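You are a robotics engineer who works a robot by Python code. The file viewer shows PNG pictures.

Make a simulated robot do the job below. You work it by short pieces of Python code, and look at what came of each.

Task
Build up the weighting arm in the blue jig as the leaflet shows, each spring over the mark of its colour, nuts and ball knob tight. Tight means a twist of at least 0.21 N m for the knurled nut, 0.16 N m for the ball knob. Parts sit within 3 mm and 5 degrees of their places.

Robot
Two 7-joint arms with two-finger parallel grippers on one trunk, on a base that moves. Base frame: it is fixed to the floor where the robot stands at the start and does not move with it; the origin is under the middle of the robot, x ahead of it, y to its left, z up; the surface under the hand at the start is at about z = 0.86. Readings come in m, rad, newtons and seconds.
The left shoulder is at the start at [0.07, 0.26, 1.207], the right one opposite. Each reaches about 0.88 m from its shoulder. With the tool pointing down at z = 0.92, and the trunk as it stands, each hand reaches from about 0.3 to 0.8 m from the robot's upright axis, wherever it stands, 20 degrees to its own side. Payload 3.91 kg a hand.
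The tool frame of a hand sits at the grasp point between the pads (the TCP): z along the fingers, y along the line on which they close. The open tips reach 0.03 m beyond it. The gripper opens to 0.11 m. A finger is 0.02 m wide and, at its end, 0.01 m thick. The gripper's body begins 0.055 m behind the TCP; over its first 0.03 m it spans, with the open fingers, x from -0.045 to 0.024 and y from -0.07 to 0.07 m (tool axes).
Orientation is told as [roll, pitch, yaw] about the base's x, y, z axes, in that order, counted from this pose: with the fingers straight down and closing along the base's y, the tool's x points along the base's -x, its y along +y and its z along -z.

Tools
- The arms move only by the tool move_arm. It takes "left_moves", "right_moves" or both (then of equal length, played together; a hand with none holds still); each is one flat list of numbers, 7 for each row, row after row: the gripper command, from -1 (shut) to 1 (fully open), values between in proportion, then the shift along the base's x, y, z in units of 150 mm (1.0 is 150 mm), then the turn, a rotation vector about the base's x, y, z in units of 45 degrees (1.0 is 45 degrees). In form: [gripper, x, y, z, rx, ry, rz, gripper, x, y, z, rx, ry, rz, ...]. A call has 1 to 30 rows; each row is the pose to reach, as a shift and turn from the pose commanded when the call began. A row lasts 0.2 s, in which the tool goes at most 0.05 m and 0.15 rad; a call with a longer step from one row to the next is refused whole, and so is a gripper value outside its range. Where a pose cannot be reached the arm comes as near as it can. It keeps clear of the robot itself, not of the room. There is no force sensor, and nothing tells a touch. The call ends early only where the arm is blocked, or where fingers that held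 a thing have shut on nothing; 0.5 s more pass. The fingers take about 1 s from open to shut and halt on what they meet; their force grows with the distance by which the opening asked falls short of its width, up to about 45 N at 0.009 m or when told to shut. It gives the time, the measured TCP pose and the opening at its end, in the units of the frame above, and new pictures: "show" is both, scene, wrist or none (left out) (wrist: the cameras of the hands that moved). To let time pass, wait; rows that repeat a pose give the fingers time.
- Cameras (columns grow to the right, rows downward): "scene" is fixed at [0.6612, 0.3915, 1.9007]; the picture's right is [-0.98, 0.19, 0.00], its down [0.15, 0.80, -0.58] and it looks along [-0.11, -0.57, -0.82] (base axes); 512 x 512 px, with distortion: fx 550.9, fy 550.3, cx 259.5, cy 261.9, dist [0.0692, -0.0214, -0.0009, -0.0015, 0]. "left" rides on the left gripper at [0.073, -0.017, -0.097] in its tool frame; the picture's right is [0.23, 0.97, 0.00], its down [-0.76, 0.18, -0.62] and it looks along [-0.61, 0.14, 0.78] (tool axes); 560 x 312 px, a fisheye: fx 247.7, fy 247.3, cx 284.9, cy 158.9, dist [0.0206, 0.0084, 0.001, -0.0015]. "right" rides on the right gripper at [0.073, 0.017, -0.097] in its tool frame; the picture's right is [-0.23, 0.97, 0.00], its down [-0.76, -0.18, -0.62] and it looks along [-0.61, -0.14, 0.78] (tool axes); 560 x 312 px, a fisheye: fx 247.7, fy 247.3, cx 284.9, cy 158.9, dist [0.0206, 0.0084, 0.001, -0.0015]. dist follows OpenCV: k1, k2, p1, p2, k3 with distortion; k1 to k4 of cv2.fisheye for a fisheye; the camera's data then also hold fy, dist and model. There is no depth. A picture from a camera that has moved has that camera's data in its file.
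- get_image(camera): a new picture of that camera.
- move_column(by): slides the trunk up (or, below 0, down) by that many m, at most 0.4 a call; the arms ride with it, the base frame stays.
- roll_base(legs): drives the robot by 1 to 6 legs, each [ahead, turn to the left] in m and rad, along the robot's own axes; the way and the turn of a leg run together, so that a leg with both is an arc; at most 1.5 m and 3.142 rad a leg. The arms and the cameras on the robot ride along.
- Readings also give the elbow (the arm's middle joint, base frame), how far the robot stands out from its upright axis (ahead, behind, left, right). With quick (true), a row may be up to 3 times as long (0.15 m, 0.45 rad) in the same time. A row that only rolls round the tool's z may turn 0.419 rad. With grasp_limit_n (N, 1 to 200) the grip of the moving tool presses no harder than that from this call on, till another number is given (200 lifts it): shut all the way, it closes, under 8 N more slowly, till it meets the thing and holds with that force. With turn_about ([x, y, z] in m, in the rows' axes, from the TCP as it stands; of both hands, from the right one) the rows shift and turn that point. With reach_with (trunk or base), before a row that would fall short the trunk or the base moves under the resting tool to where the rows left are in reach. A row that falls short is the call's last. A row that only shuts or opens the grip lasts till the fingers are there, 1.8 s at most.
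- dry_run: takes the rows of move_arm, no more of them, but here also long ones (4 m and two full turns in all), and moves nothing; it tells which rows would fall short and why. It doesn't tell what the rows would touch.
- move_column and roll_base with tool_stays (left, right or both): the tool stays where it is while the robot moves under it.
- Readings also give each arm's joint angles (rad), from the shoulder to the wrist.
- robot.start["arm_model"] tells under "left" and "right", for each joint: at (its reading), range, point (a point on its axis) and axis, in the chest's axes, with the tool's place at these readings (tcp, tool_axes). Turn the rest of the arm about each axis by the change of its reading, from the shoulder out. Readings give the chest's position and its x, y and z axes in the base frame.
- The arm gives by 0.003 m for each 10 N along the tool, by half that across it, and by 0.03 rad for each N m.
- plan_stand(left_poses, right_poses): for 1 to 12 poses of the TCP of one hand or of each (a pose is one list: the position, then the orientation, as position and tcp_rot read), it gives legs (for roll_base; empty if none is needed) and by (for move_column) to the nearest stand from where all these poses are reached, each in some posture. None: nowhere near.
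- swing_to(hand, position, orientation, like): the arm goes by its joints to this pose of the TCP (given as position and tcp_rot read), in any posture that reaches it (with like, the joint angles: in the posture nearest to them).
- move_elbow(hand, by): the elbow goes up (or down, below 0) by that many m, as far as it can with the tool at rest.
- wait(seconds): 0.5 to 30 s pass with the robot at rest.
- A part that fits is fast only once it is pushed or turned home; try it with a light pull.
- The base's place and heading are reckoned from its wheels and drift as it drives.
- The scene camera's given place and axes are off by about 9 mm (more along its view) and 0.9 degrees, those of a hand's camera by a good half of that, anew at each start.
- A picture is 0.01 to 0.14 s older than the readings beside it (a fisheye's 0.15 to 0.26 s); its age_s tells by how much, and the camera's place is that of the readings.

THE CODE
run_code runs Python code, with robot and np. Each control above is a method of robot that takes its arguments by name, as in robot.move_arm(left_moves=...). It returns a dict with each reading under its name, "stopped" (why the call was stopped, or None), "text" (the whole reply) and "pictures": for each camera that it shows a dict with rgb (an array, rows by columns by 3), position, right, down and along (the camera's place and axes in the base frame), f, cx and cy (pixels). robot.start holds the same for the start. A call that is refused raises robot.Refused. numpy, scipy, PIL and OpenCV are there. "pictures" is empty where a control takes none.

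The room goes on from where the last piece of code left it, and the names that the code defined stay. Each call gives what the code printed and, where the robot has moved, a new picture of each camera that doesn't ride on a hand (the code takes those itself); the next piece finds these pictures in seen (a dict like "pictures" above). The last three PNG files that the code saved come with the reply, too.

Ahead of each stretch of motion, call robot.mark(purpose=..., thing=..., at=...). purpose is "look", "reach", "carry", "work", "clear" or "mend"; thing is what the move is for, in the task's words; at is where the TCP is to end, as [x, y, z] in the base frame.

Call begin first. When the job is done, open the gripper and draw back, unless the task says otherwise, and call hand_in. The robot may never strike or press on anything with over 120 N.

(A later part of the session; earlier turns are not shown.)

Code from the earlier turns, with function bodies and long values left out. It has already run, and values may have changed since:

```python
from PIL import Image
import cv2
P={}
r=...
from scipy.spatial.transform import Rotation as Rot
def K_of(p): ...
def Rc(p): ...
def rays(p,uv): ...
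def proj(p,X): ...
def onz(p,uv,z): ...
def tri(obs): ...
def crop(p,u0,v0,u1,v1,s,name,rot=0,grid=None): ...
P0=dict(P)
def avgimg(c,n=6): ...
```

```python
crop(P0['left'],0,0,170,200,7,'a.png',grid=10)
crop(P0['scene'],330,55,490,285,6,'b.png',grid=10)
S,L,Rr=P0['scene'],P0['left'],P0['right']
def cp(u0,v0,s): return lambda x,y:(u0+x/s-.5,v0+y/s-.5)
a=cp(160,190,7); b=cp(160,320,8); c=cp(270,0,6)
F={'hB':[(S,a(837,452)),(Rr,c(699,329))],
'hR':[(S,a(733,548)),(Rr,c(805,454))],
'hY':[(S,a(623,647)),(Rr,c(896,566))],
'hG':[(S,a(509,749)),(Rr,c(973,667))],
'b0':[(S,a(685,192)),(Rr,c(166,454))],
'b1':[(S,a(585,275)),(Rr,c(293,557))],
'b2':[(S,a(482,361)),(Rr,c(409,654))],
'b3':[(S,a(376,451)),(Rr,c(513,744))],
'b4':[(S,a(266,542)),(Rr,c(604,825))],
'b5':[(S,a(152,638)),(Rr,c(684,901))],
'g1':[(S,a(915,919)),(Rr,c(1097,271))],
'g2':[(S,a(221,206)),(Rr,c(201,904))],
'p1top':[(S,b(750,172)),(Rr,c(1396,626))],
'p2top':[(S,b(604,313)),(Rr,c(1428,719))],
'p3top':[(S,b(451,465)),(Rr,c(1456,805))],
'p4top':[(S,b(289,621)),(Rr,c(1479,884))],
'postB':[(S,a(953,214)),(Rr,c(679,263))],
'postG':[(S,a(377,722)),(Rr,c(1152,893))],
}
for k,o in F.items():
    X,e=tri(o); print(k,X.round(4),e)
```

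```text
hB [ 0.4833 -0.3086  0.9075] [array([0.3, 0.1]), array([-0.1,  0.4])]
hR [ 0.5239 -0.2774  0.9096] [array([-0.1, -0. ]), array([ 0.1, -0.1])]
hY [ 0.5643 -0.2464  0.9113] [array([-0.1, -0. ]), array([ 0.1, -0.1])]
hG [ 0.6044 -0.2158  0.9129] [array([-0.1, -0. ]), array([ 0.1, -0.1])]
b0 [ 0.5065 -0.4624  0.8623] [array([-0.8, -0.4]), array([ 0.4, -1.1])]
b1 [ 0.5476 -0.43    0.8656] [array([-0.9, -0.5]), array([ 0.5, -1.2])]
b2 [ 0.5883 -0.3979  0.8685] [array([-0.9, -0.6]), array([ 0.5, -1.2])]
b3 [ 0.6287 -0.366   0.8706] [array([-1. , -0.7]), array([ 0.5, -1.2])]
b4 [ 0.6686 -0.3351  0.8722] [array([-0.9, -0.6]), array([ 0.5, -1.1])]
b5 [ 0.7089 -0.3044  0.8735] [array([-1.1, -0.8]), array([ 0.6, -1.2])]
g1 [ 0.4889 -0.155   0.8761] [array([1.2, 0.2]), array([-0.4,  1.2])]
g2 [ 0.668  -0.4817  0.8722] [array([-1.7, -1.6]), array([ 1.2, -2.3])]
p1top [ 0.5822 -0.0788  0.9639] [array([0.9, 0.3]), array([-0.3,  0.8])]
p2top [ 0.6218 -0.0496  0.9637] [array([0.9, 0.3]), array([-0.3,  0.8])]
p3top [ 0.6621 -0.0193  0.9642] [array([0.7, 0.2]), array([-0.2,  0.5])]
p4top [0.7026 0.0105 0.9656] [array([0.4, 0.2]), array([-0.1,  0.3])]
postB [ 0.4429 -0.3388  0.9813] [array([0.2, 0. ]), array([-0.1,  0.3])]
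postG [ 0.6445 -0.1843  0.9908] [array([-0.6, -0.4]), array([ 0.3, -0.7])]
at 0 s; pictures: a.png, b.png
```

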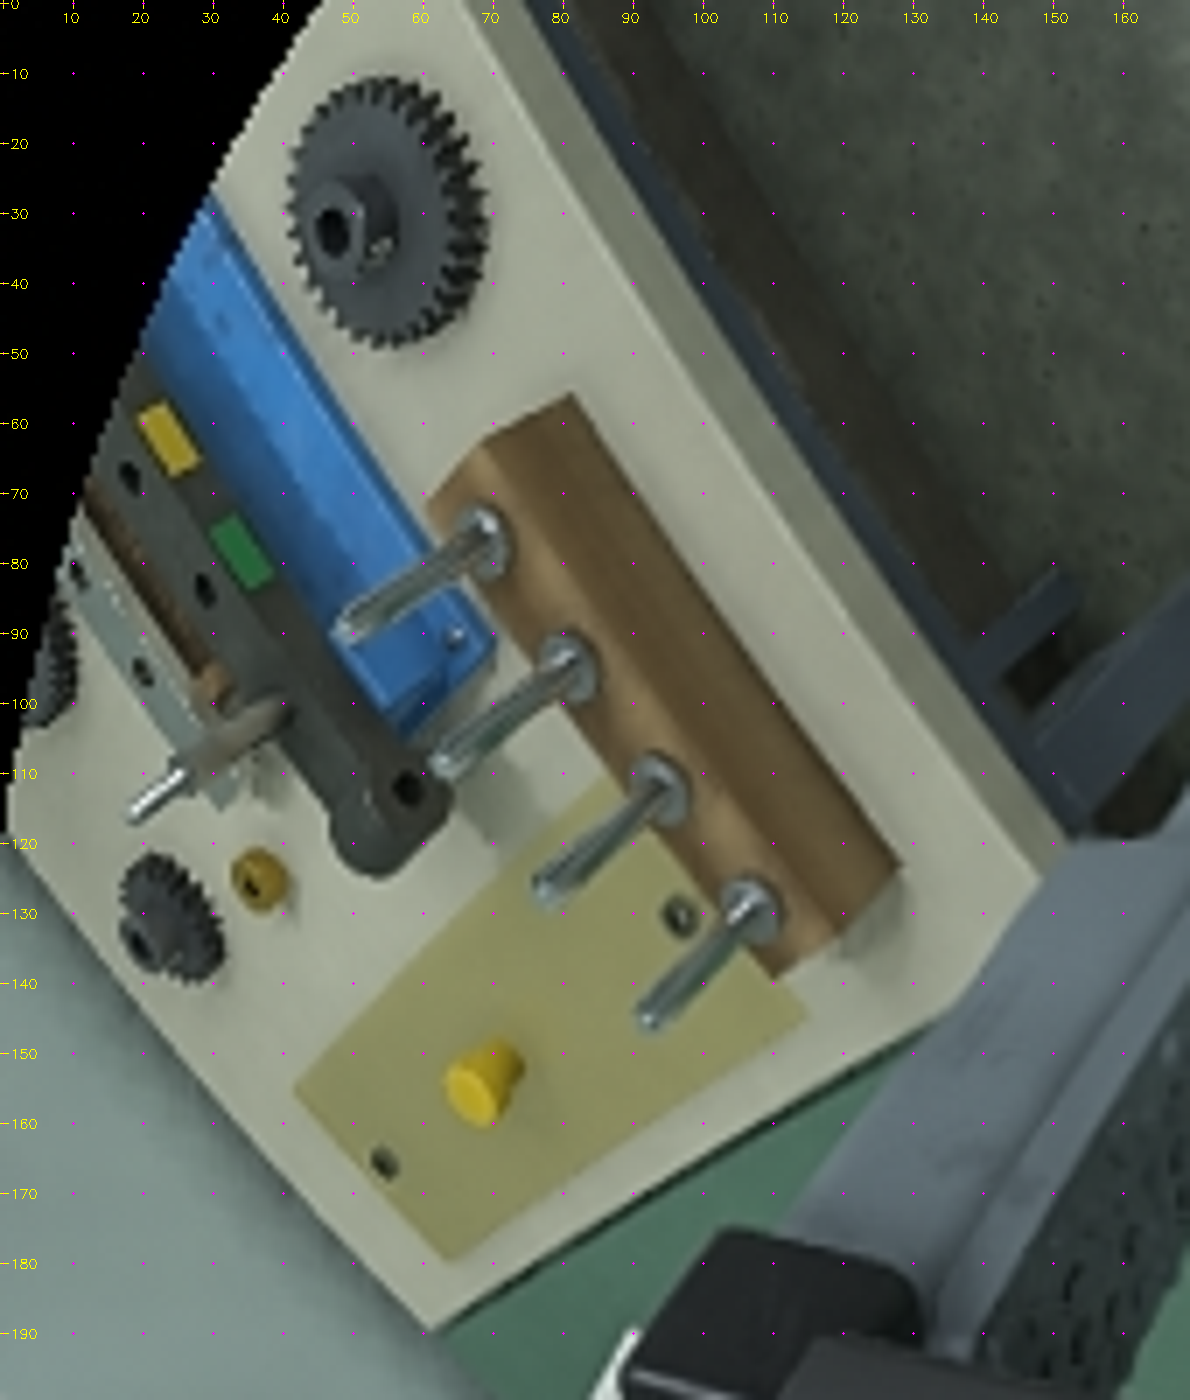

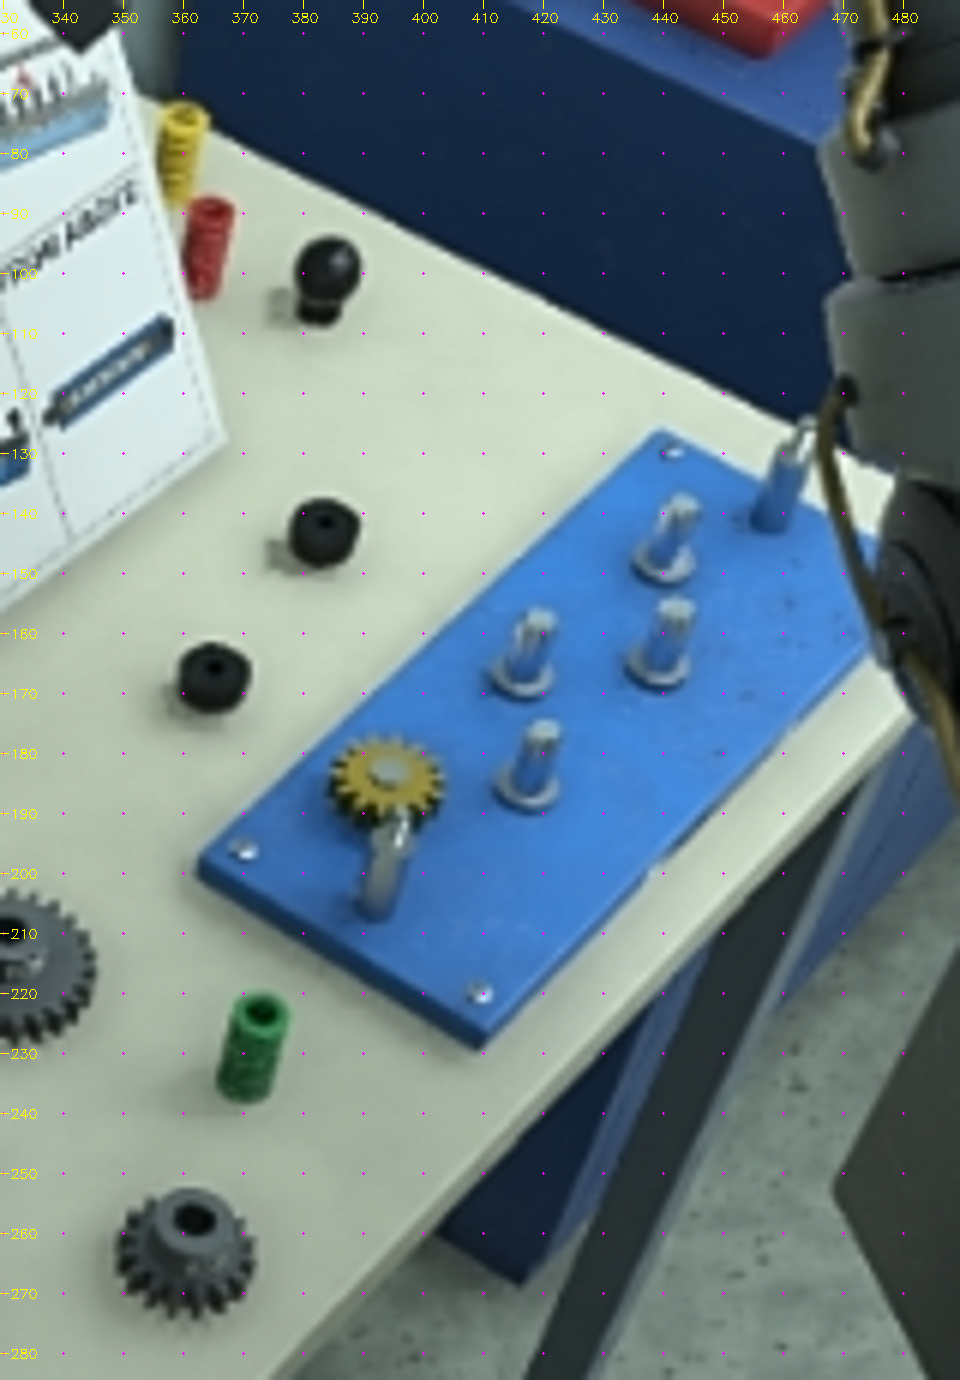

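```python
from scipy.optimize import least_squares
l=cp(0,0,7)
F['g1'].append((L,l(333,233)));F['hY'].append((L,l(129,475)));F['hG'].append((L,l(205,589)))
F['b5'].append((L,l(143,672)));F['b4'].append((L,l(78,572)))
F['p1top'].append((L,l(345,629)));F['p2top'].append((L,l(443,766)));F['p3top'].append((L,l(547,893)));F['p4top'].append((L,l(650,1018)));F['postG'].append((L,l(134,814)))
F['cov']=[(S,b(99,543)),(Rr,c(1163,850)),(L,l(679,917))]
F['scr']=[(S,a(425,1059)),(Rr,c(1059,662)),(L,l(455,639))]
def adj(p,x):
    q=dict(p); R=Rot.from_rotvec(x[3:]).as_matrix(); M=Rc(p)
    q['position']=p['position']+M@x[:3]; N=M@R
    q['right'],q['down'],q['along']=N[:,0],N[:,1],N[:,2]; return q
keys=list(F)
def res(x):
    cams={id(S):adj(S,x[:6]),id(L):adj(L,x[6:12]),id(Rr):adj(Rr,x[12:18])}
    X=dict(zip(keys,x[18:].reshape(-1,3))); r=[]
    for k in keys:
        for p,uv in F[k]: r+=list((proj(cams[id(p)],X[k])[0]-uv)/(.6 if 'top' in k or 'post' in k else .25))
    r+=list(x[:3]/.006)+list(x[3:6]/.01)+list(x[6:9]/.003)+list(x[9:12]/.006)+list(x[12:15]/.003)+list(x[15:18]/.006)
    for g in [['hB','hR','hY','hG'],['b%d'%i for i in range(6)],['p%dtop'%i for i in range(1,5)],['postB','postG'],['g1','g2']]:
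        z=np.array([X[k][2] for k in g]); r+=list((z-z.mean())/.0002)
    return np.array(r)
x0=np.r_[np.zeros(18),np.concatenate([tri(F[k])[0] for k in keys])]
o=least_squares(res,x0,x_scale=.001); x=o.x
print(o.cost,x[:18].reshape(3,6).round(4))
X0=dict(zip(keys,x[18:].reshape(-1,3)))
for k in keys: print(k,X0[k].round(4))
Sa=adj(S,x[:6]); Ra=adj(Rr,x[12:18])
e=cp(330,55,6); f3=cp(0,0,3)
print('corner',tri([(Sa,f3(50,890)),(adj(L,x[6:12]),l(430,1330))]))
print('leaflet bl',tri([(Sa,a(712,127)),(Ra,f3(806,204))]))
print('leaflet tl',tri([(Sa,f3(645,279)),(Ra,f3(546,682))]))
for k,uv,z in [('yel',e(183,113),.9),('red',e(213,208),.9),('grn',e(262,1012),.9),('blu',f3(573,521),.9),('yelb',e(174,195),.855),('redb',e(202,290),.855),('grnb',e(244,1085),.855),('blub',f3(577,558),.855),('knob',e(328,268),.88),('nut1',a(1099,595),.87),('nut2',f3(455,848),.87),('t0',f3(50,890),.855),('t1',f3(588,1425),.855),('t2',e(890,478),.855),('t3',e(140,97),.855),('lbl',a(712,127),.855),('lbr',e(228,440),.855),('lback',f3(634,510),.855)]:
    print(k,onz(Sa,uv,z)[0].round(4))
```

```text
1305.9654659767593 [[-0.0536  0.0213 -0.0279  0.0231  0.0331  0.0643]
 [-0.0096 -0.0236 -0.0143 -0.047   0.0434 -0.0499]
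 [ 0.0118  0.0062  0.0039  0.0128 -0.0402  0.0621]]
hB [ 0.4945 -0.3076  0.9186]
hR [ 0.5375 -0.2797  0.9186]
hY [ 0.5834 -0.2505  0.9187]
hG [ 0.6256 -0.2224  0.9186]
b0 [ 0.5055 -0.4595  0.8816]
b1 [ 0.5486 -0.4316  0.8816]
b2 [ 0.5916 -0.4036  0.8816]
b3 [ 0.6344 -0.3755  0.8816]
b4 [ 0.6723 -0.3503  0.8818]
b5 [ 0.7151 -0.323   0.8816]
g1 [ 0.5127 -0.1543  0.8849]
g2 [ 0.6646 -0.4927  0.8849]
p1top [ 0.6094 -0.0862  0.9639]
p2top [ 0.6518 -0.0588  0.9638]
p3top [ 0.6946 -0.0302  0.9638]
p4top [ 0.7383 -0.0021  0.9638]
postB [ 0.4526 -0.3354  0.9934]
postG [ 0.6674 -0.1946  0.9934]
cov [ 0.7862 -0.0806  0.8518]
scr [ 0.6689 -0.1538  0.8636]
corner (array([ 1.07923491, -0.32791848,  0.8972813 ]), [array([-3.6, 13.9]), array([-7.6, -1. ])])
leaflet bl (array([ 0.48297091, -0.50703453,  0.85805245]), [array([0., 0.]), array([-0. ,  0.1])])
leaflet tl (array([ 0.55603148, -0.63486116,  1.12953452]), [array([ 0., -0.]), array([0., 0.])])
yel [ 0.0665 -0.9132  0.9   ]
red [ 0.0795 -0.8378  0.9   ]
grn [ 0.2469 -0.3506  0.9   ]
blu [ 0.638  -0.6341  0.9   ]
yelb [ 0.0662 -0.9091  0.855 ]
redb [ 0.0797 -0.8339  0.855 ]
grnb [ 0.2476 -0.3499  0.855 ]
blub [ 0.6396 -0.6344  0.855 ]
knob [ 0.0302 -0.803   0.88  ]
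nut1 [ 0.4161 -0.2627  0.87  ]
nut2 [ 0.7875 -0.342   0.87  ]
t0 [ 1.0865 -0.3948  0.855 ]
t1 [0.7695 0.0972 0.855 ]
t2 [-0.1774 -0.6134  0.855 ]
t3 [ 0.054  -0.9915  0.855 ]
lbl [ 0.4823 -0.5098  0.855 ]
lbr [ 0.1082 -0.7251  0.855 ]
lback [ 0.5785 -0.6801  0.855 ]
at 0 s; pictures: none, as the robot has not moved
```

```python
F['b5']=F['b5'][:2];F['b4']=F['b4'][:2]+[(L,l(143,672))];F['b3']=F['b3'][:2]+[(L,l(78,572))]
x0=np.r_[np.zeros(18),np.concatenate([tri(F[k])[0] for k in keys])]
o=least_squares(res,x0,x_scale=.001,loss='soft_l1'); x=o.x
print(o.cost,x[:18].reshape(3,6).round(4), np.abs(res(x)).max())
X0=dict(zip(keys,x[18:].reshape(-1,3)))
for k in keys: print(k,X0[k].round(4))
Sa=adj(S,x[:6]); Ra=adj(Rr,x[12:18])
print('corner',tri([(Sa,f3(50,890)),(adj(L,x[6:12]),l(430,1330))]))
print('leaflet bl',tri([(Sa,a(712,127)),(Ra,f3(806,204))]))
print('leaflet tl',tri([(Sa,f3(645,279)),(Ra,f3(546,682))]))
print('blue top',tri([(Sa,f3(573,521)),(Ra,f3(712,484))]))
for k,uv,z in [('yel',e(183,113),.9),('red',e(213,208),.9),('grn',e(262,1012),.9),('blu',f3(573,521),.9),('yelb',e(174,195),.855),('redb',e(202,290),.855),('grnb',e(244,1085),.855),('blub',f3(577,558),.855),('knob',e(328,268),.88),('nut1',a(1099,595),.87),('nut2',f3(455,848),.87),('t0',f3(50,890),.855),('t1',f3(588,1425),.855),('t2',e(890,478),.855),('t3',e(140,97),.855),('lbl',a(712,127),.855),('lbr',e(228,440),.855),('lback',f3(634,510),.855)]:
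    print(k,onz(Sa,uv,z)[0].round(4))
```

```text
12.813119334661565 [[-0.0021 -0.0035 -0.0076  0.0098  0.0039  0.0041]
 [-0.0008 -0.0013 -0.0023  0.0011 -0.0023 -0.008 ]
 [ 0.0018 -0.0005  0.0035 -0.0005 -0.0005  0.0133]] 2.2182066013533426
hB [ 0.4802 -0.3133  0.9271]
hR [ 0.5205 -0.2833  0.9271]
hY [ 0.5604 -0.2535  0.9271]
hG [ 0.6005 -0.2234  0.9271]
b0 [ 0.5012 -0.4599  0.8891]
b1 [ 0.5416 -0.43    0.8891]
b2 [ 0.582  -0.4     0.8891]
b3 [ 0.6221 -0.3698  0.8891]
b4 [ 0.6623 -0.3401  0.8891]
b5 [ 0.7025 -0.3104  0.8891]
g1 [ 0.488  -0.1625  0.8917]
g2 [ 0.6595 -0.4822  0.8917]
p1top [ 0.5808 -0.0884  0.9737]
p2top [ 0.6208 -0.0591  0.9737]
p3top [ 0.6608 -0.0287  0.9737]
p4top [7.013e-01 8.000e-04 9.737e-01]
postB [ 0.4403 -0.3433  1.0008]
postG [ 0.6408 -0.1934  1.0008]
cov [ 0.7495 -0.0752  0.8642]
scr [ 0.6396 -0.1534  0.8739]
corner (array([ 1.06396072, -0.35463425,  0.86330402]), [array([-0.4,  0.7]), array([-0.4, -0.1])])
leaflet bl (array([ 0.48226986, -0.50756428,  0.86592721]), [array([ 0., -0.]), array([ 0., -0.])])
leaflet tl (array([ 0.56398565, -0.63273708,  1.12791042]), [array([0. , 0.1]), array([-0.1,  0.2])])
blue top (array([ 0.64214489, -0.61854775,  0.90711816]), [array([0.1, 0.1]), array([-0.1,  0.1])])
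yel [ 0.0996 -0.9371  0.9   ]
red [ 0.1069 -0.8636  0.9   ]
grn [ 0.2372 -0.3791  0.9   ]
blu [ 0.6421 -0.6261  0.9   ]
yelb [ 0.0982 -0.9335  0.855 ]
redb [ 0.1061 -0.86    0.855 ]
grnb [ 0.2372 -0.3781  0.855 ]
blub [ 0.6432 -0.6264  0.855 ]
knob [ 0.0554 -0.8338  0.88  ]
nut1 [ 0.3982 -0.281   0.87  ]
nut2 [ 0.7699 -0.3322  0.87  ]
t0 [ 1.0664 -0.3624  0.855 ]
t1 [0.7239 0.0971 0.855 ]
t2 [-0.165  -0.6655  0.855 ]
t3 [ 0.0923 -1.0137  0.855 ]
lbl [ 0.4803 -0.517   0.855 ]
lbr [ 0.1263 -0.7528  0.855 ]
lback [ 0.5863 -0.6749  0.855 ]
at 0 s; pictures: none, as the robot has not moved
```

```python
AM=robot.start['arm_model']
def fk(q,hand='right',full=False):
    m=AM[hand]; R=np.eye(3); t=np.zeros(3); pts=[]; axs=[]
    for i in range(7):
        ax=np.array(m['axis'][i]); ax=ax/np.linalg.norm(ax); p=np.array(m['point'][i])
        pts.append(R@p+t); axs.append(R@ax)
        Ri=cv2.Rodrigues(ax*(q[i]-m['at'][i]))[0]
        t=t+R@(p-Ri@p); R=R@Ri
    P=R@np.array(m['tcp'])+t; T=R@np.array(m['tool_axes']).T
    return (P,T,np.array(pts),np.array(axs)) if full else (P,T)
R0=np.diag([-1.,1,-1])
def rpy2R(e): return Rot.from_euler('xyz',e).as_matrix()@R0
def R2rpy(R): return Rot.from_matrix(R@R0).as_euler('xyz')
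def ori(yaw,tilt=0): return rpy2R([0,np.radians(tilt),np.radians(yaw)])
def ik(Pt,Rt,q0,hand='right',n=150):
    rg=np.array(AM[hand]['range']); q=np.array(q0,float)
    for it in range(n):
        P,T,pts,axs=fk(q,hand,True)
        e=np.r_[Pt-P,.3*cv2.Rodrigues(Rt@T.T)[0].ravel()]
        if np.linalg.norm(e)<2e-4: break
        J=np.vstack([np.cross(axs,P-pts).T,.3*axs.T])
        for rep in range(3):
            dq=J.T@np.linalg.solve(J@J.T+1e-4*np.eye(6),e)
            bad=((q<=rg[:,0]+.02)&(dq<0))|((q>=rg[:,1]-.02)&(dq>0))
            if not bad.any(): break
            J[:,bad]=0
        dq*=min(1,.25/max(np.abs(dq).max(),1e-9)); q=np.clip(q+dq,rg[:,0]+.02,rg[:,1]-.02)
    return q,np.linalg.norm(e)
TH=np.radians(36.75); U=np.array([np.cos(TH),np.sin(TH),0]); N=np.array([np.sin(TH),-np.cos(TH),0]); Z=np.array([0,0,1.])
def ab(X): X=np.asarray(X); return np.stack([X@N,X@U,X@Z],-1)
def W(a,b,z): return a*N+b*U+z*Z
G={'p1':[.581,-.088,.97],'p4':[.701,.001,.97],'hG':[.6,-.223,1.0],'hB':[.48,-.313,1.0],'postB':[.44,-.343,1.02],'postG':[.641,-.193,1.02],'stud':[.39,-.38,.97],'bar':[.602,-.385,.9],'nut1':[.40,-.277,.89],'nut2':[.77,-.33,.89],'grn':[.24,-.373,.9],'blu':[.642,-.619,.9],'red':[.11,-.855,.9],'yel':[.103,-.928,.9],'knob':[.06,-.826,.9]}
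for k,v in G.items(): print(k,ab(v).round(3))
q0=np.array(AM['right']['at'])
for bx,cz in [(0,1.207),(.1,1.207),(.1,1.35)]:
    print('base',bx,cz)
    for k,v in G.items():
        Pt=np.array(v)-[bx,0,cz]; az=np.degrees(np.arctan2(Pt[1]+.26,Pt[0]-.07))
        q,er=ik(Pt,ori(az),q0); print('  ',k,round(az),q.round(2),round(er,4),ab(fk(q,full=True)[2][3]+[bx,0,cz]).round(2))
```

```text
p1 [0.418 0.413 0.97 ]
p4 [0.419 0.562 0.97 ]
hG [0.538 0.347 1.   ]
hB [0.538 0.197 1.   ]
postB [0.538 0.147 1.02 ]
postG [0.538 0.398 1.02 ]
stud [0.538 0.085 0.97 ]
bar [0.669 0.252 0.9  ]
nut1 [0.461 0.155 0.89 ]
nut2 [0.725 0.42  0.89 ]
grn [ 0.442 -0.031  0.9  ]
blu [0.88  0.144 0.9  ]
red [ 0.751 -0.423  0.9  ]
yel [ 0.805 -0.473  0.9  ]
knob [ 0.698 -0.446  0.9  ]
base 0 1.207
   p1 19 [-1.13  2.55  1.07  1.95 -0.93  0.19  2.61] 0.1484 [0.58 0.03 1.33]
   p4 22 [-1.13  2.55  1.04  1.73 -0.73  0.29  2.38] 0.2632 [0.58 0.03 1.33]
   hG 4 [-1.13  2.55  1.05  1.73 -1.11  0.28  2.63] 0.0671 [0.58 0.03 1.33]
   hB -7 [-0.88  2.55  0.64  2.03 -0.89  0.3   2.97] 0.0002 [ 0.57 -0.01  1.39]
   postB -13 [-1.13  2.24  1.24  2.13 -1.44  0.24  2.98] 0.0032 [ 0.62 -0.08  1.31]
   postG 7 [-1.13  2.55  1.1   1.68 -1.1   0.29  2.56] 0.102 [0.58 0.03 1.33]
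   stud -21 [-1.13  2.05  1.08  2.22 -1.35  0.12  2.98] 0.0222 [ 0.62 -0.14  1.28]
   bar -13 [-1.13  2.55  0.52  1.54 -0.72  0.36  2.73] 0.0346 [0.59 0.02 1.32]
   nut1 -3 [-1.13  2.55  0.59  2.22 -0.75 -0.08  2.98] 0.0213 [0.59 0.02 1.32]
   nut2 -6 [-1.13  2.55  0.6   1.42 -0.63  0.35  2.58] 0.1662 [0.59 0.02 1.32]
   grn -34 [-0.94  2.55 -0.39  2.49  0.05 -0.34  2.98] 0.0486 [ 0.59 -0.02  1.37]
   blu -32 [-1.13  2.55 -0.07  1.12 -0.19  0.71  2.98] 0.0657 [0.6  0.01 1.31]
   red -86 [ 0.7   1.81 -1.5   1.02 -0.95  0.55  2.47] 0.0001 [ 0.53 -0.35  1.26]
   yel -87 [-0.68  1.65 -0.78  0.53 -0.25  1.1   2.93] 0.0001 [ 0.57 -0.31  1.2 ]
   knob -91 [ 0.9   1.96 -1.7   1.24 -0.9   0.46  2.58] 0.0 [ 0.48 -0.39  1.28]
base 0.1 1.207
   p1 23 [-1.13  2.55  1.12  2.16 -0.98  0.15  2.73] 0.1187 [0.64 0.11 1.33]
   p4 26 [-1.13  2.55  1.07  1.87 -0.79  0.28  2.42] 0.2216 [0.64 0.11 1.33]
   hG 5 [-1.13  2.55  1.11  1.99 -1.19  0.24  2.85] 0.0228 [0.64 0.11 1.33]
   hB -10 [-0.64  2.55  0.25  2.35 -0.58  0.17  2.98] 0.0376 [0.6  0.03 1.44]
   postB -17 [-0.42  2.55 -0.05  2.49 -0.44  0.11  2.98] 0.0448 [ 0.57 -0.02  1.48]
   postG 8 [-1.13  2.55  1.17  1.9  -1.2   0.27  2.73] 0.0538 [0.64 0.11 1.34]
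   stud -29 [-0.55  2.55 -0.34  2.49 -0.21 -0.05  2.98] 0.0431 [ 0.6  -0.    1.45]
   bar -16 [-1.09  2.47  0.51  1.83 -0.77  0.19  2.88] 0.0 [0.66 0.07 1.32]
   nut1 -4 [-1.08  2.55  0.3   2.49 -0.5  -0.35  2.98] 0.0427 [0.65 0.09 1.33]
   nut2 -7 [-1.13  2.55  0.6   1.54 -0.7   0.32  2.65] 0.0983 [0.65 0.11 1.32]
   grn -58 [-0.99  2.28 -0.68  2.49  0.25 -0.38  2.98] 0.0973 [ 0.67 -0.03  1.31]
   blu -37 [-1.13  2.47 -0.09  1.21 -0.24  0.69  2.98] 0.0028 [0.67 0.06 1.3 ]
   red -96 [ 1.01  1.94 -1.86  1.02 -0.92  0.57  2.49] 0.0 [ 0.54 -0.31  1.26]
   yel -96 [ 1.05  1.68 -2.55  0.51 -0.19  1.11  2.98] 0.0005 [ 0.59 -0.27  1.2 ]
   knob -101 [ 1.15  2.09 -1.92  1.16 -0.97  0.46  2.51] 0.0 [ 0.49 -0.35  1.26]
base 0.1 1.35
   p1 23 [-1.13  2.55  0.84  2.28 -0.76 -0.17  2.67] 0.1851 [0.65 0.11 1.47]
   p4 26 [-1.13  2.55  0.75  1.93 -0.49  0.12  2.35] 0.2766 [0.65 0.11 1.47]
   hG 5 [-1.13  2.55  0.66  2.04 -0.7   0.04  2.79] 0.0813 [0.65 0.11 1.47]
   hB -10 [-1.13  2.55  0.34  2.24 -0.53 -0.19  2.98] 0.0224 [0.65 0.1  1.46]
   postB -17 [-0.98  2.55  0.04  2.38 -0.3  -0.28  2.98] 0.0294 [0.65 0.08 1.5 ]
   postG 8 [-1.13  2.55  0.75  1.97 -0.75  0.1   2.72] 0.1015 [0.65 0.11 1.47]
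   stud -29 [-1.13  2.55 -0.21  2.4   0.01 -0.47  2.98] 0.0228 [0.66 0.09 1.45]
   bar -16 [-1.13  2.55  0.15  1.88 -0.31  0.05  2.91] 0.0889 [0.66 0.1  1.46]
   nut1 -4 [-1.13  2.55  0.22  2.42 -0.41 -0.35  2.98] 0.1192 [0.66 0.1  1.46]
   nut2 -7 [-1.13  2.55  0.27  1.67 -0.27  0.19  2.71] 0.1869 [0.65 0.1  1.46]
   grn -58 [ 1.12  1.3  -2.55  2.47 -0.21 -0.99  2.98] 0.0167 [ 0.66 -0.16  1.28]
   blu -37 [-1.13  2.39 -0.11  1.37 -0.21  0.55  2.95] 0.1178 [0.68 0.03 1.44]
   red -96 [ 1.14  1.73 -2.55  1.04 -0.22  0.56  2.98] 0.0248 [ 0.58 -0.28  1.34]
   yel -96 [ 1.12  1.69 -2.55  0.88 -0.22  0.65  2.98] 0.0689 [ 0.59 -0.27  1.34]
   knob -101 [ 1.94  2.   -2.55  0.78 -0.99  0.32  2.28] 0.0001 [ 0.52 -0.33  1.27]
at 0 s; pictures: none, as the robot has not moved
```

```python
import time
rg=np.array(AM['right']['range'])
rng=np.random.default_rng(0)
def allik(Pt,Rt,hand='right',n=25):
    out=[]
    for i in range(n):
        q,er=ik(Pt,Rt,rng.uniform(rg[:,0],rg[:,1]),hand,60)
        if er<5e-4: out.append(q)
    return out
def margin(q): return np.minimum(q-rg[:,0],rg[:,1]-q)[:6].min()
t=time.time()
for k,v in G.items():
    Pt=np.array(v)-[0,0,1.207]; az=np.degrees(np.arctan2(Pt[1]+.26,Pt[0]-.07))
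    s=allik(Pt,ori(az+180),n=14); s.sort(key=lambda q:-margin(q))
    print(k,round(az),len(s))
    for q in s[:3]: print('    ',q.round(2),(fk(q,full=True)[2][3]+[0,0,1.207]).round(2))
print(time.time()-t)
poses=[list(G[k])+[0,0,np.radians(-53)] for k in ['p1','p4','hG','postB','stud','nut1','nut2','grn','blu','red','yel','knob']]
print(robot.plan_stand(right_poses=poses))
```

```text
p1 19 1
     [ 1.72  0.13 -1.76  1.31 -1.45  0.19 -0.72] [ 0.45 -0.28  1.26]
p4 22 0
hG 4 4
     [ 1.96  0.35 -2.14  1.44 -1.19  0.41 -0.57] [ 0.41 -0.37  1.33]
     [ 1.87  0.38 -1.96  1.4  -1.34  0.32 -0.64] [ 0.42 -0.38  1.3 ]
     [ 2.12 -0.37  2.55  1.51  0.84  0.55  0.41] [ 0.39 -0.14  1.37]
hB -7 7
     [ 2.08  0.73 -2.15  2.01 -1.21  0.24 -0.23] [ 0.34 -0.49  1.34]
     [ 2.24  0.62 -2.45  2.03 -0.94  0.29 -0.18] [ 0.34 -0.46  1.39]
     [ 1.93  0.78 -1.9   1.99 -1.4   0.2  -0.25] [ 0.34 -0.51  1.3 ]
postB -13 8
     [ 2.17  0.85 -2.15  2.15 -1.27  0.26 -0.13] [ 0.3  -0.53  1.34]
     [ 2.01  0.9  -1.91  2.14 -1.44  0.23 -0.14] [ 0.31 -0.54  1.31]
     [ 2.2  -0.37  2.21  2.16  0.94  0.29  0.1 ] [ 0.37 -0.15  1.41]
postG 7 8
     [ 1.89  0.21 -2.04  1.11 -1.35  0.45 -0.81] [ 0.43 -0.31  1.31]
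     [ 2.06 -0.36  2.51  1.24  0.98  0.66  0.59] [ 0.4  -0.14  1.35]
     [ 2.06 -0.36  2.51  1.24  0.98  0.66  0.59] [ 0.4  -0.14  1.35]
stud -21 10
     [-0.87  2.21  0.65  2.29 -1.07  0.1  -0.01] [ 0.27 -0.55  1.35]
     [-0.73  2.38  0.34  2.29 -0.79  0.1  -0.01] [ 0.28 -0.51  1.4 ]
     [ 2.27 -0.08  2.49  2.29  0.53  0.1   0.01] [ 0.37 -0.25  1.43]
bar -13 4
     [ 1.75 -0.16  2.13  1.31  1.09  0.3   0.63] [ 0.44 -0.23  1.26]
     [ 1.55  0.67 -1.68  1.19 -1.44  0.03 -0.82] [ 0.39 -0.47  1.2 ]
     [ 1.91 -0.03  2.55  1.4   0.65  0.48  0.37] [ 0.44 -0.27  1.31]
nut1 -3 2
     [ 2.01  0.53 -2.54  2.26 -0.77 -0.11 -0.03] [ 0.38 -0.44  1.33]
     [ 2.01  0.53 -2.55  2.26 -0.76 -0.11 -0.03] [ 0.38 -0.44  1.33]
nut2 -6 0
grn -34 0
blu -32 2
     [ 1.16  0.5   0.2   0.41  0.18 -1.62  2.98] [ 0.38 -0.45  1.11]
     [ 1.24  0.58  0.16  0.23 -0.4  -1.52 -2.78] [ 0.38 -0.47  1.14]
red -86 5
     [-0.2   1.91 -1.37  1.18  0.01  0.72  0.  ] [ 0.1  -0.63  1.3 ]
     [-0.79  1.92 -1.35  1.09  0.74  0.63  0.52] [ 0.15 -0.63  1.27]
     [1.9  1.23 1.82 0.93 1.17 0.42 0.84] [ 0.16 -0.63  1.23]
yel -87 12
     [-0.6   1.66 -0.91  0.55 -0.14  1.09 -0.12] [ 0.09 -0.64  1.2 ]
     [2.49 1.49 2.11 0.52 0.26 1.1  0.22] [ 0.08 -0.64  1.2 ]
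     [ 0.21  1.18  1.31  0.47  0.39 -1.66  2.8 ] [ 0.1  -0.62  1.09]
knob -91 11
     [ 0.64  1.97 -1.67  1.29 -0.65  0.54 -0.4 ] [-0.   -0.62  1.3 ]
     [ 0.54  1.97 -1.66  1.31 -0.55  0.56 -0.34] [ 0.01 -0.62  1.31]
     [ 1.09  1.96 -1.72  1.2  -1.06  0.38 -0.66] [-0.04 -0.62  1.26]
1.995758056640625
{'stopped': None, 'text': 'legs: None\nby: None', 'legs': None, 'by': None, 'pictures': {}}
at 0 s; pictures: scene
```

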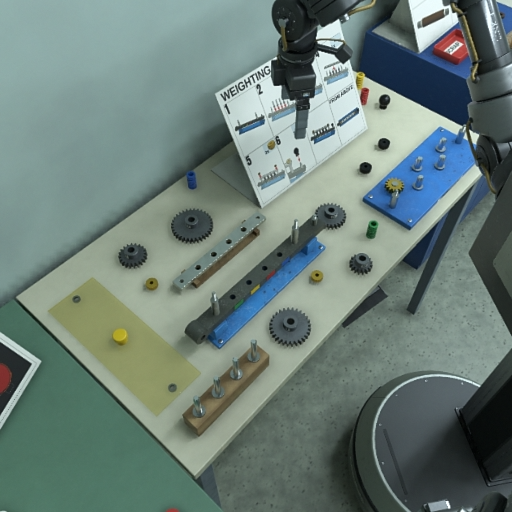

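```python
def ori2(psi,t=0):
    psi,t=np.radians(psi),np.radians(t); e=np.array([np.cos(psi),np.sin(psi),0])
    z=-Z*np.cos(t)+e*np.sin(t); x=e*np.cos(t)+Z*np.sin(t)
    return np.stack([x,np.cross(z,x),z],1)
Pc=np.array(robot.start['right_position']); Rcmd=R0.copy()
def rowsfor(poses,P0_,R0_):
    rows=[]
    for g,Pp,Rp in poses:
        rows+= [g]+list((np.array(Pp)-P0_)/.15)+list(Rot.from_matrix(Rp@R0_.T).as_rotvec()/(np.pi/4))
    return [float(v) for v in rows]
for hd in [20,25,30]:
    Rz=Rot.from_euler('z',-hd,degrees=True).as_matrix()
    print('== heading',hd)
    for name,seq,dz in [('pins',[('p1',-53,0),('hB',-53,0),('p4',-53,0),('hG',-53,0)],0),
                 ('spr',[('blu',-60,30),('hB',-80,30),('red',-95,30),('yel',-95,30),('hG',-80,30)],0),
                 ('grn',[('grn',-60,0),('hG',-53,0)],.1),
                 ('bar',[('hG',-53,0),('bar',36,0),('hG',36,0)],.05),
                 ('nuts',[('nut1',-53,0),('postB',-53,0),('nut2',-53,0),('postG',-53,0),('knob',-90,0),('stud',-53,0)],.1)]:
        ps=[(1,Rz@(np.array(G[k])-[0,0,dz]),Rz@ori2(p,t)) for k,p,t in seq]
        try: print(name,robot.dry_run(right_moves=rowsfor(ps,Pc,Rcmd))['text'])
        except Exception as ex: print(name,'REF',ex)
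La=adj(L,x[6:12])
for uv in [(600,340),(1000,170),(1590,10),(1540,500)]: print(ab(onz(La,f3(*uv),.85)).round(3))
```

```text
== heading 20
pins right hand would fall short: row 3, 4 (row 3: joint 1, 2 at its end (1 is at the shoulder); short by 0.118 m and 0.0 rad; another posture of the arm reaches the last pose; with reach_with the robot looks for a place from which the rows are in reach)
spr right hand would fall short: row 3, 5 (row 3: joint 2, 4 at its end (1 is at the shoulder); short by 0.603 m and 0.244 rad; another posture of the arm reaches the last pose; with reach_with the robot looks for a place from which the rows are in reach)
grn right hand would fall short: row 1, 2 (row 1: joint 2, 4 at its end (1 is at the shoulder); short by 0.283 m and 0.942 rad; another posture of the arm reaches the last pose; with reach_with the robot looks for a place from which the rows are in reach)
bar right hand would fall short: row 2, 3 (row 2: joint 1, 7 at its end (1 is at the shoulder); short by 0.082 m and 2.059 rad; another posture of the arm reaches the last pose; with reach_with the robot looks for a place from which the rows are in reach)
nuts right hand would fall short: row 1, 3, 4, 5 (row 1: joint 1 at its end (1 is at the shoulder); short by 0.03 m and 0.122 rad; another posture of the arm reaches the last pose; with reach_with the robot looks for a place from which the rows are in reach)
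== heading 25
pins right hand would fall short: row 3, 4 (row 3: joint 1, 2 at its end (1 is at the shoulder); short by 0.067 m and 0.0 rad; another posture of the arm reaches the last pose; with reach_with the robot looks for a place from which the rows are in reach)
spr right hand would fall short: row 3, 4, 5 (row 3: joint 2, 4 at its end (1 is at the shoulder); short by 0.647 m and 0.262 rad; another posture of the arm reaches the last pose; with reach_with the robot looks for a place from which the rows are in reach)
grn right hand would fall short: row 1, 2 (row 1: joint 2, 4 at its end (1 is at the shoulder); short by 0.315 m and 0.96 rad; another posture of the arm reaches the last pose; with reach_with the robot looks for a place from which the rows are in reach)
bar right hand would fall short: row 2, 3 (row 2: joint 1, 7 at its end (1 is at the shoulder); short by 0.08 m and 2.007 rad; another posture of the arm reaches the last pose; with reach_with the robot looks for a place from which the rows are in reach)
nuts right hand would fall short: row 1, 3, 4, 5 (row 1: joint 1 at its end (1 is at the shoulder); short by 0.02 m and 0.07 rad; another posture of the arm reaches the last pose; with reach_with the robot looks for a place from which the rows are in reach)
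== heading 30
pins right hand would fall short: row 3 (row 3: joint 1, 2 at its end (1 is at the shoulder); short by 0.018 m and 0.0 rad; another posture of the arm reaches the last pose; with reach_with the robot looks for a place from which the rows are in reach)
spr right hand would fall short: row 2, 3, 4, 5 (row 2: joint 2, 4 at its end (1 is at the shoulder); short by 0.02 m and 0.017 rad; another posture of the arm reaches the last pose; with reach_with the robot looks for a place from which the rows are in reach)
grn right hand would fall short: row 1, 2 (row 1: joint 4 at its end (1 is at the shoulder); short by 0.356 m and 0.96 rad; another posture of the arm reaches the last pose; with reach_with the robot looks for a place from which the rows are in reach)
bar right hand would fall short: row 2, 3 (row 2: joint 1, 7 at its end (1 is at the shoulder); short by 0.078 m and 1.972 rad; another posture of the arm reaches the last pose; with reach_with the robot looks for a place from which the rows are in reach)
nuts right hand would fall short: row 1, 3, 4, 5, 6 (row 1: joint 1 at its end (1 is at the shoulder); short by 0.004 m and 0.017 rad; another posture of the arm reaches the last pose; with reach_with the robot looks for a place from which the rows are in reach)
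[[0.223 0.652 0.85 ]]
[[-0.08  0.65  0.85]]
[[-0.585  0.646  0.85 ]]
[[-0.59   1.171  0.85 ]]
at 0 s; pictures: scene
```

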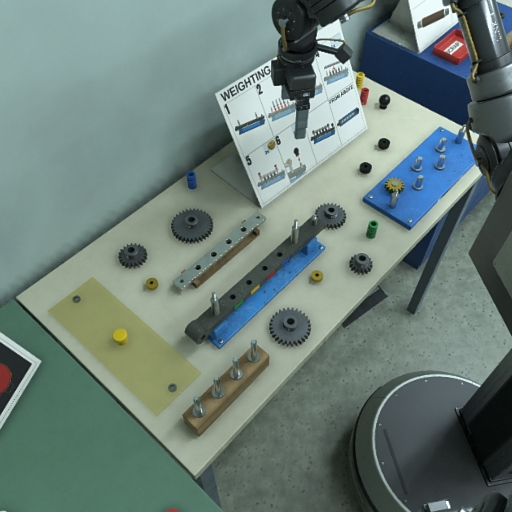

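```python
def bestA(Pt,Rt,n=8):
    best=None
    for i in range(n):
        s=np.array([rng.uniform(-1,1.2),rng.uniform(1.8,2.5),rng.uniform(-1.8,1),rng.uniform(1,2.3),rng.uniform(-1.2,.3),.3,0])
        q,er=ik(Pt,Rt,s,n=40)
        if er<5e-4 and q[1]>1.62 and abs(q[5])<1.55 and q[0]<1.6:
            if best is None or margin(q)>margin(best): best=q
    return best
for dz in [-.2,-.3,-.4,-.5]:
    print('TCP below shoulder',dz,' az:',list(range(0,-160,-15)))
    for r_ in [.18,.24,.3,.4,.5,.58,.63,.67]:
        row=[]
        for az in range(0,-160,-15):
            Pt=np.array([.07+r_*np.cos(np.radians(az)),-.26+r_*np.sin(np.radians(az)),dz])
            q=bestA(Pt,ori2(az)); row.append('  - ' if q is None else '%.2f'%margin(q))
        print('%.2f'%r_,' '.join(row))
```

```text
TCP below shoulder -0.2  az: [0, -15, -30, -45, -60, -75, -90, -105, -120, -135, -150]
0.18   -    -    -    -    -    -    -    -    -    -    - 
0.24   -    -    -    -    -    -    -    -    -    -    - 
0.30 0.02 0.06 0.06 0.06 0.06 0.07 0.06 0.07 0.07   -    - 
0.40 0.02 0.18 0.38 0.32 0.39 0.34 0.21 0.10 0.17   -    - 
0.50   -  0.02 0.24 0.43 0.44 0.40 0.31 0.38 0.12   -    - 
0.58   -    -  0.10 0.32 0.47 0.52 0.45 0.38 0.21   -    - 
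0.63   -    -    -  0.15 0.36 0.58 0.58 0.50 0.30 0.13   - 
0.67   -    -    -    -  0.12 0.42 0.63 0.35   -    -    - 
TCP below shoulder -0.3  az: [0, -15, -30, -45, -60, -75, -90, -105, -120, -135, -150]
0.18   -    -    -    -    -    -    -    -    -    -    - 
0.24   -    -    -    -    -    -    -    -    -    -    - 
0.30   -  0.11 0.13 0.13 0.13 0.13 0.13 0.13 0.13   -    - 
0.40   -  0.09 0.25 0.45 0.49 0.49 0.38 0.42 0.21 0.02   - 
0.50   -  0.02 0.16 0.35 0.62 0.63 0.48 0.51 0.03   -    - 
0.58   -    -  0.02 0.12 0.37 0.70 0.63 0.47 0.17 0.02   - 
0.63   -    -    -    -  0.08 0.46 0.78 0.39 0.22 0.18   - 
0.67   -    -    -    -    -    -  0.51   -    -    -    - 
TCP below shoulder -0.4  az: [0, -15, -30, -45, -60, -75, -90, -105, -120, -135, -150]
0.18   -    -    -    -    -    -    -    -    -    -    - 
0.24   -    -    -    -  0.13 0.13 0.13 0.13 0.03   -    - 
0.30   -    -    -  0.12 0.30 0.30 0.30 0.29 0.30   -    - 
0.40   -    -    -  0.13 0.63 0.63 0.61 0.61 0.41   -    - 
0.50   -    -    -    -  0.25 0.82 0.72 0.34 0.06   -    - 
0.58   -    -    -    -    -  0.30 0.84 0.02 0.02 0.03   - 
0.63   -    -    -    -    -    -    -    -    -    -    - 
0.67   -    -    -    -    -    -    -    -    -    -    - 
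TCP below shoulder -0.5  az: [0, -15, -30, -45, -60, -75, -90, -105, -120, -135, -150]
0.18   -    -    -    -    -    -    -    -    -    -    - 
0.24   -    -    -    -    -    -    -    -    -    -    - 
0.30   -    -    -    -    -    -  0.53   -    -    -    - 
0.40   -    -    -    -    -  0.32 0.82 0.02   -    -    - 
0.50   -    -    -    -    -    -    -    -    -    -    - 
0.58   -    -    -    -    -    -    -    -    -    -    - 
0.63   -    -    -    -    -    -    -    -    -    -    - 
0.67   -    -    -    -    -    -    -    -    -    -    -
at 0 s; pictures: none, as the robot has not moved
```

```python
robot.mark(purpose='reach',thing='pins of the weighting arm',at=[.562,-.028,1.205])
r=robot.roll_base(legs=[[-.07,0],[0,float(np.radians(45))]])
print(r['text'])
PIC=[]
def snap(r,n=4,scene=False):
    p=avgimg('right',n); p['r']={k:v for k,v in r.items() if k!='pictures'}; p['cmd']=(Pc.copy(),Rcmd.copy())
    if scene: p['scene']=avgimg('scene',3)
    PIC.append(p); return p
Pc=np.array(r['right_position']); Rcmd=rpy2R([0,0,r['right_tcp_rot'][2]])
p=snap(r,scene=True); crop(p,0,0,560,312,3,'a.png',grid=20)
crop(p['scene'],205,10,400,215,7,'b.png')
```

```text
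time_s: 3.3
left_position: [-0.0163, 0.573, 1.2176]
left_tcp_rot: [-0.001, 0.001, 0.812]
left_finger_gap: 0.1101
left_joint angles: [2.623, 0.693, -2.269, 1.848, -1.461, 0.737, 2.484]
left_elbow: [-0.2564, 0.5065, 1.4625]
right_position: [0.5637, -0.0123, 1.205]
right_tcp_rot: [-0.001, 0.0, 0.813]
right_finger_gap: 0.1102
right_joint angles: [-0.258, 2.438, 0.311, 1.831, -1.229, 0.775, 2.231]
right_elbow: [0.4133, -0.2167, 1.4828]
trunk travel left (down, up): [-0.717, 0.223]
robot x, y, heading: [-0.0686, -0.0008, 0.816]
stands out: [0.507, 0.284, 0.566, 0.579]
chest position: [-0.0698, -0.0004, 1.2061]
chest axes: [[0.6883, 0.7254, 0.0], [-0.7254, 0.6883, 0.0004], [0.0003, -0.0002, 1.0]]
at 3 s; pictures: scene, a.png, b.png
```

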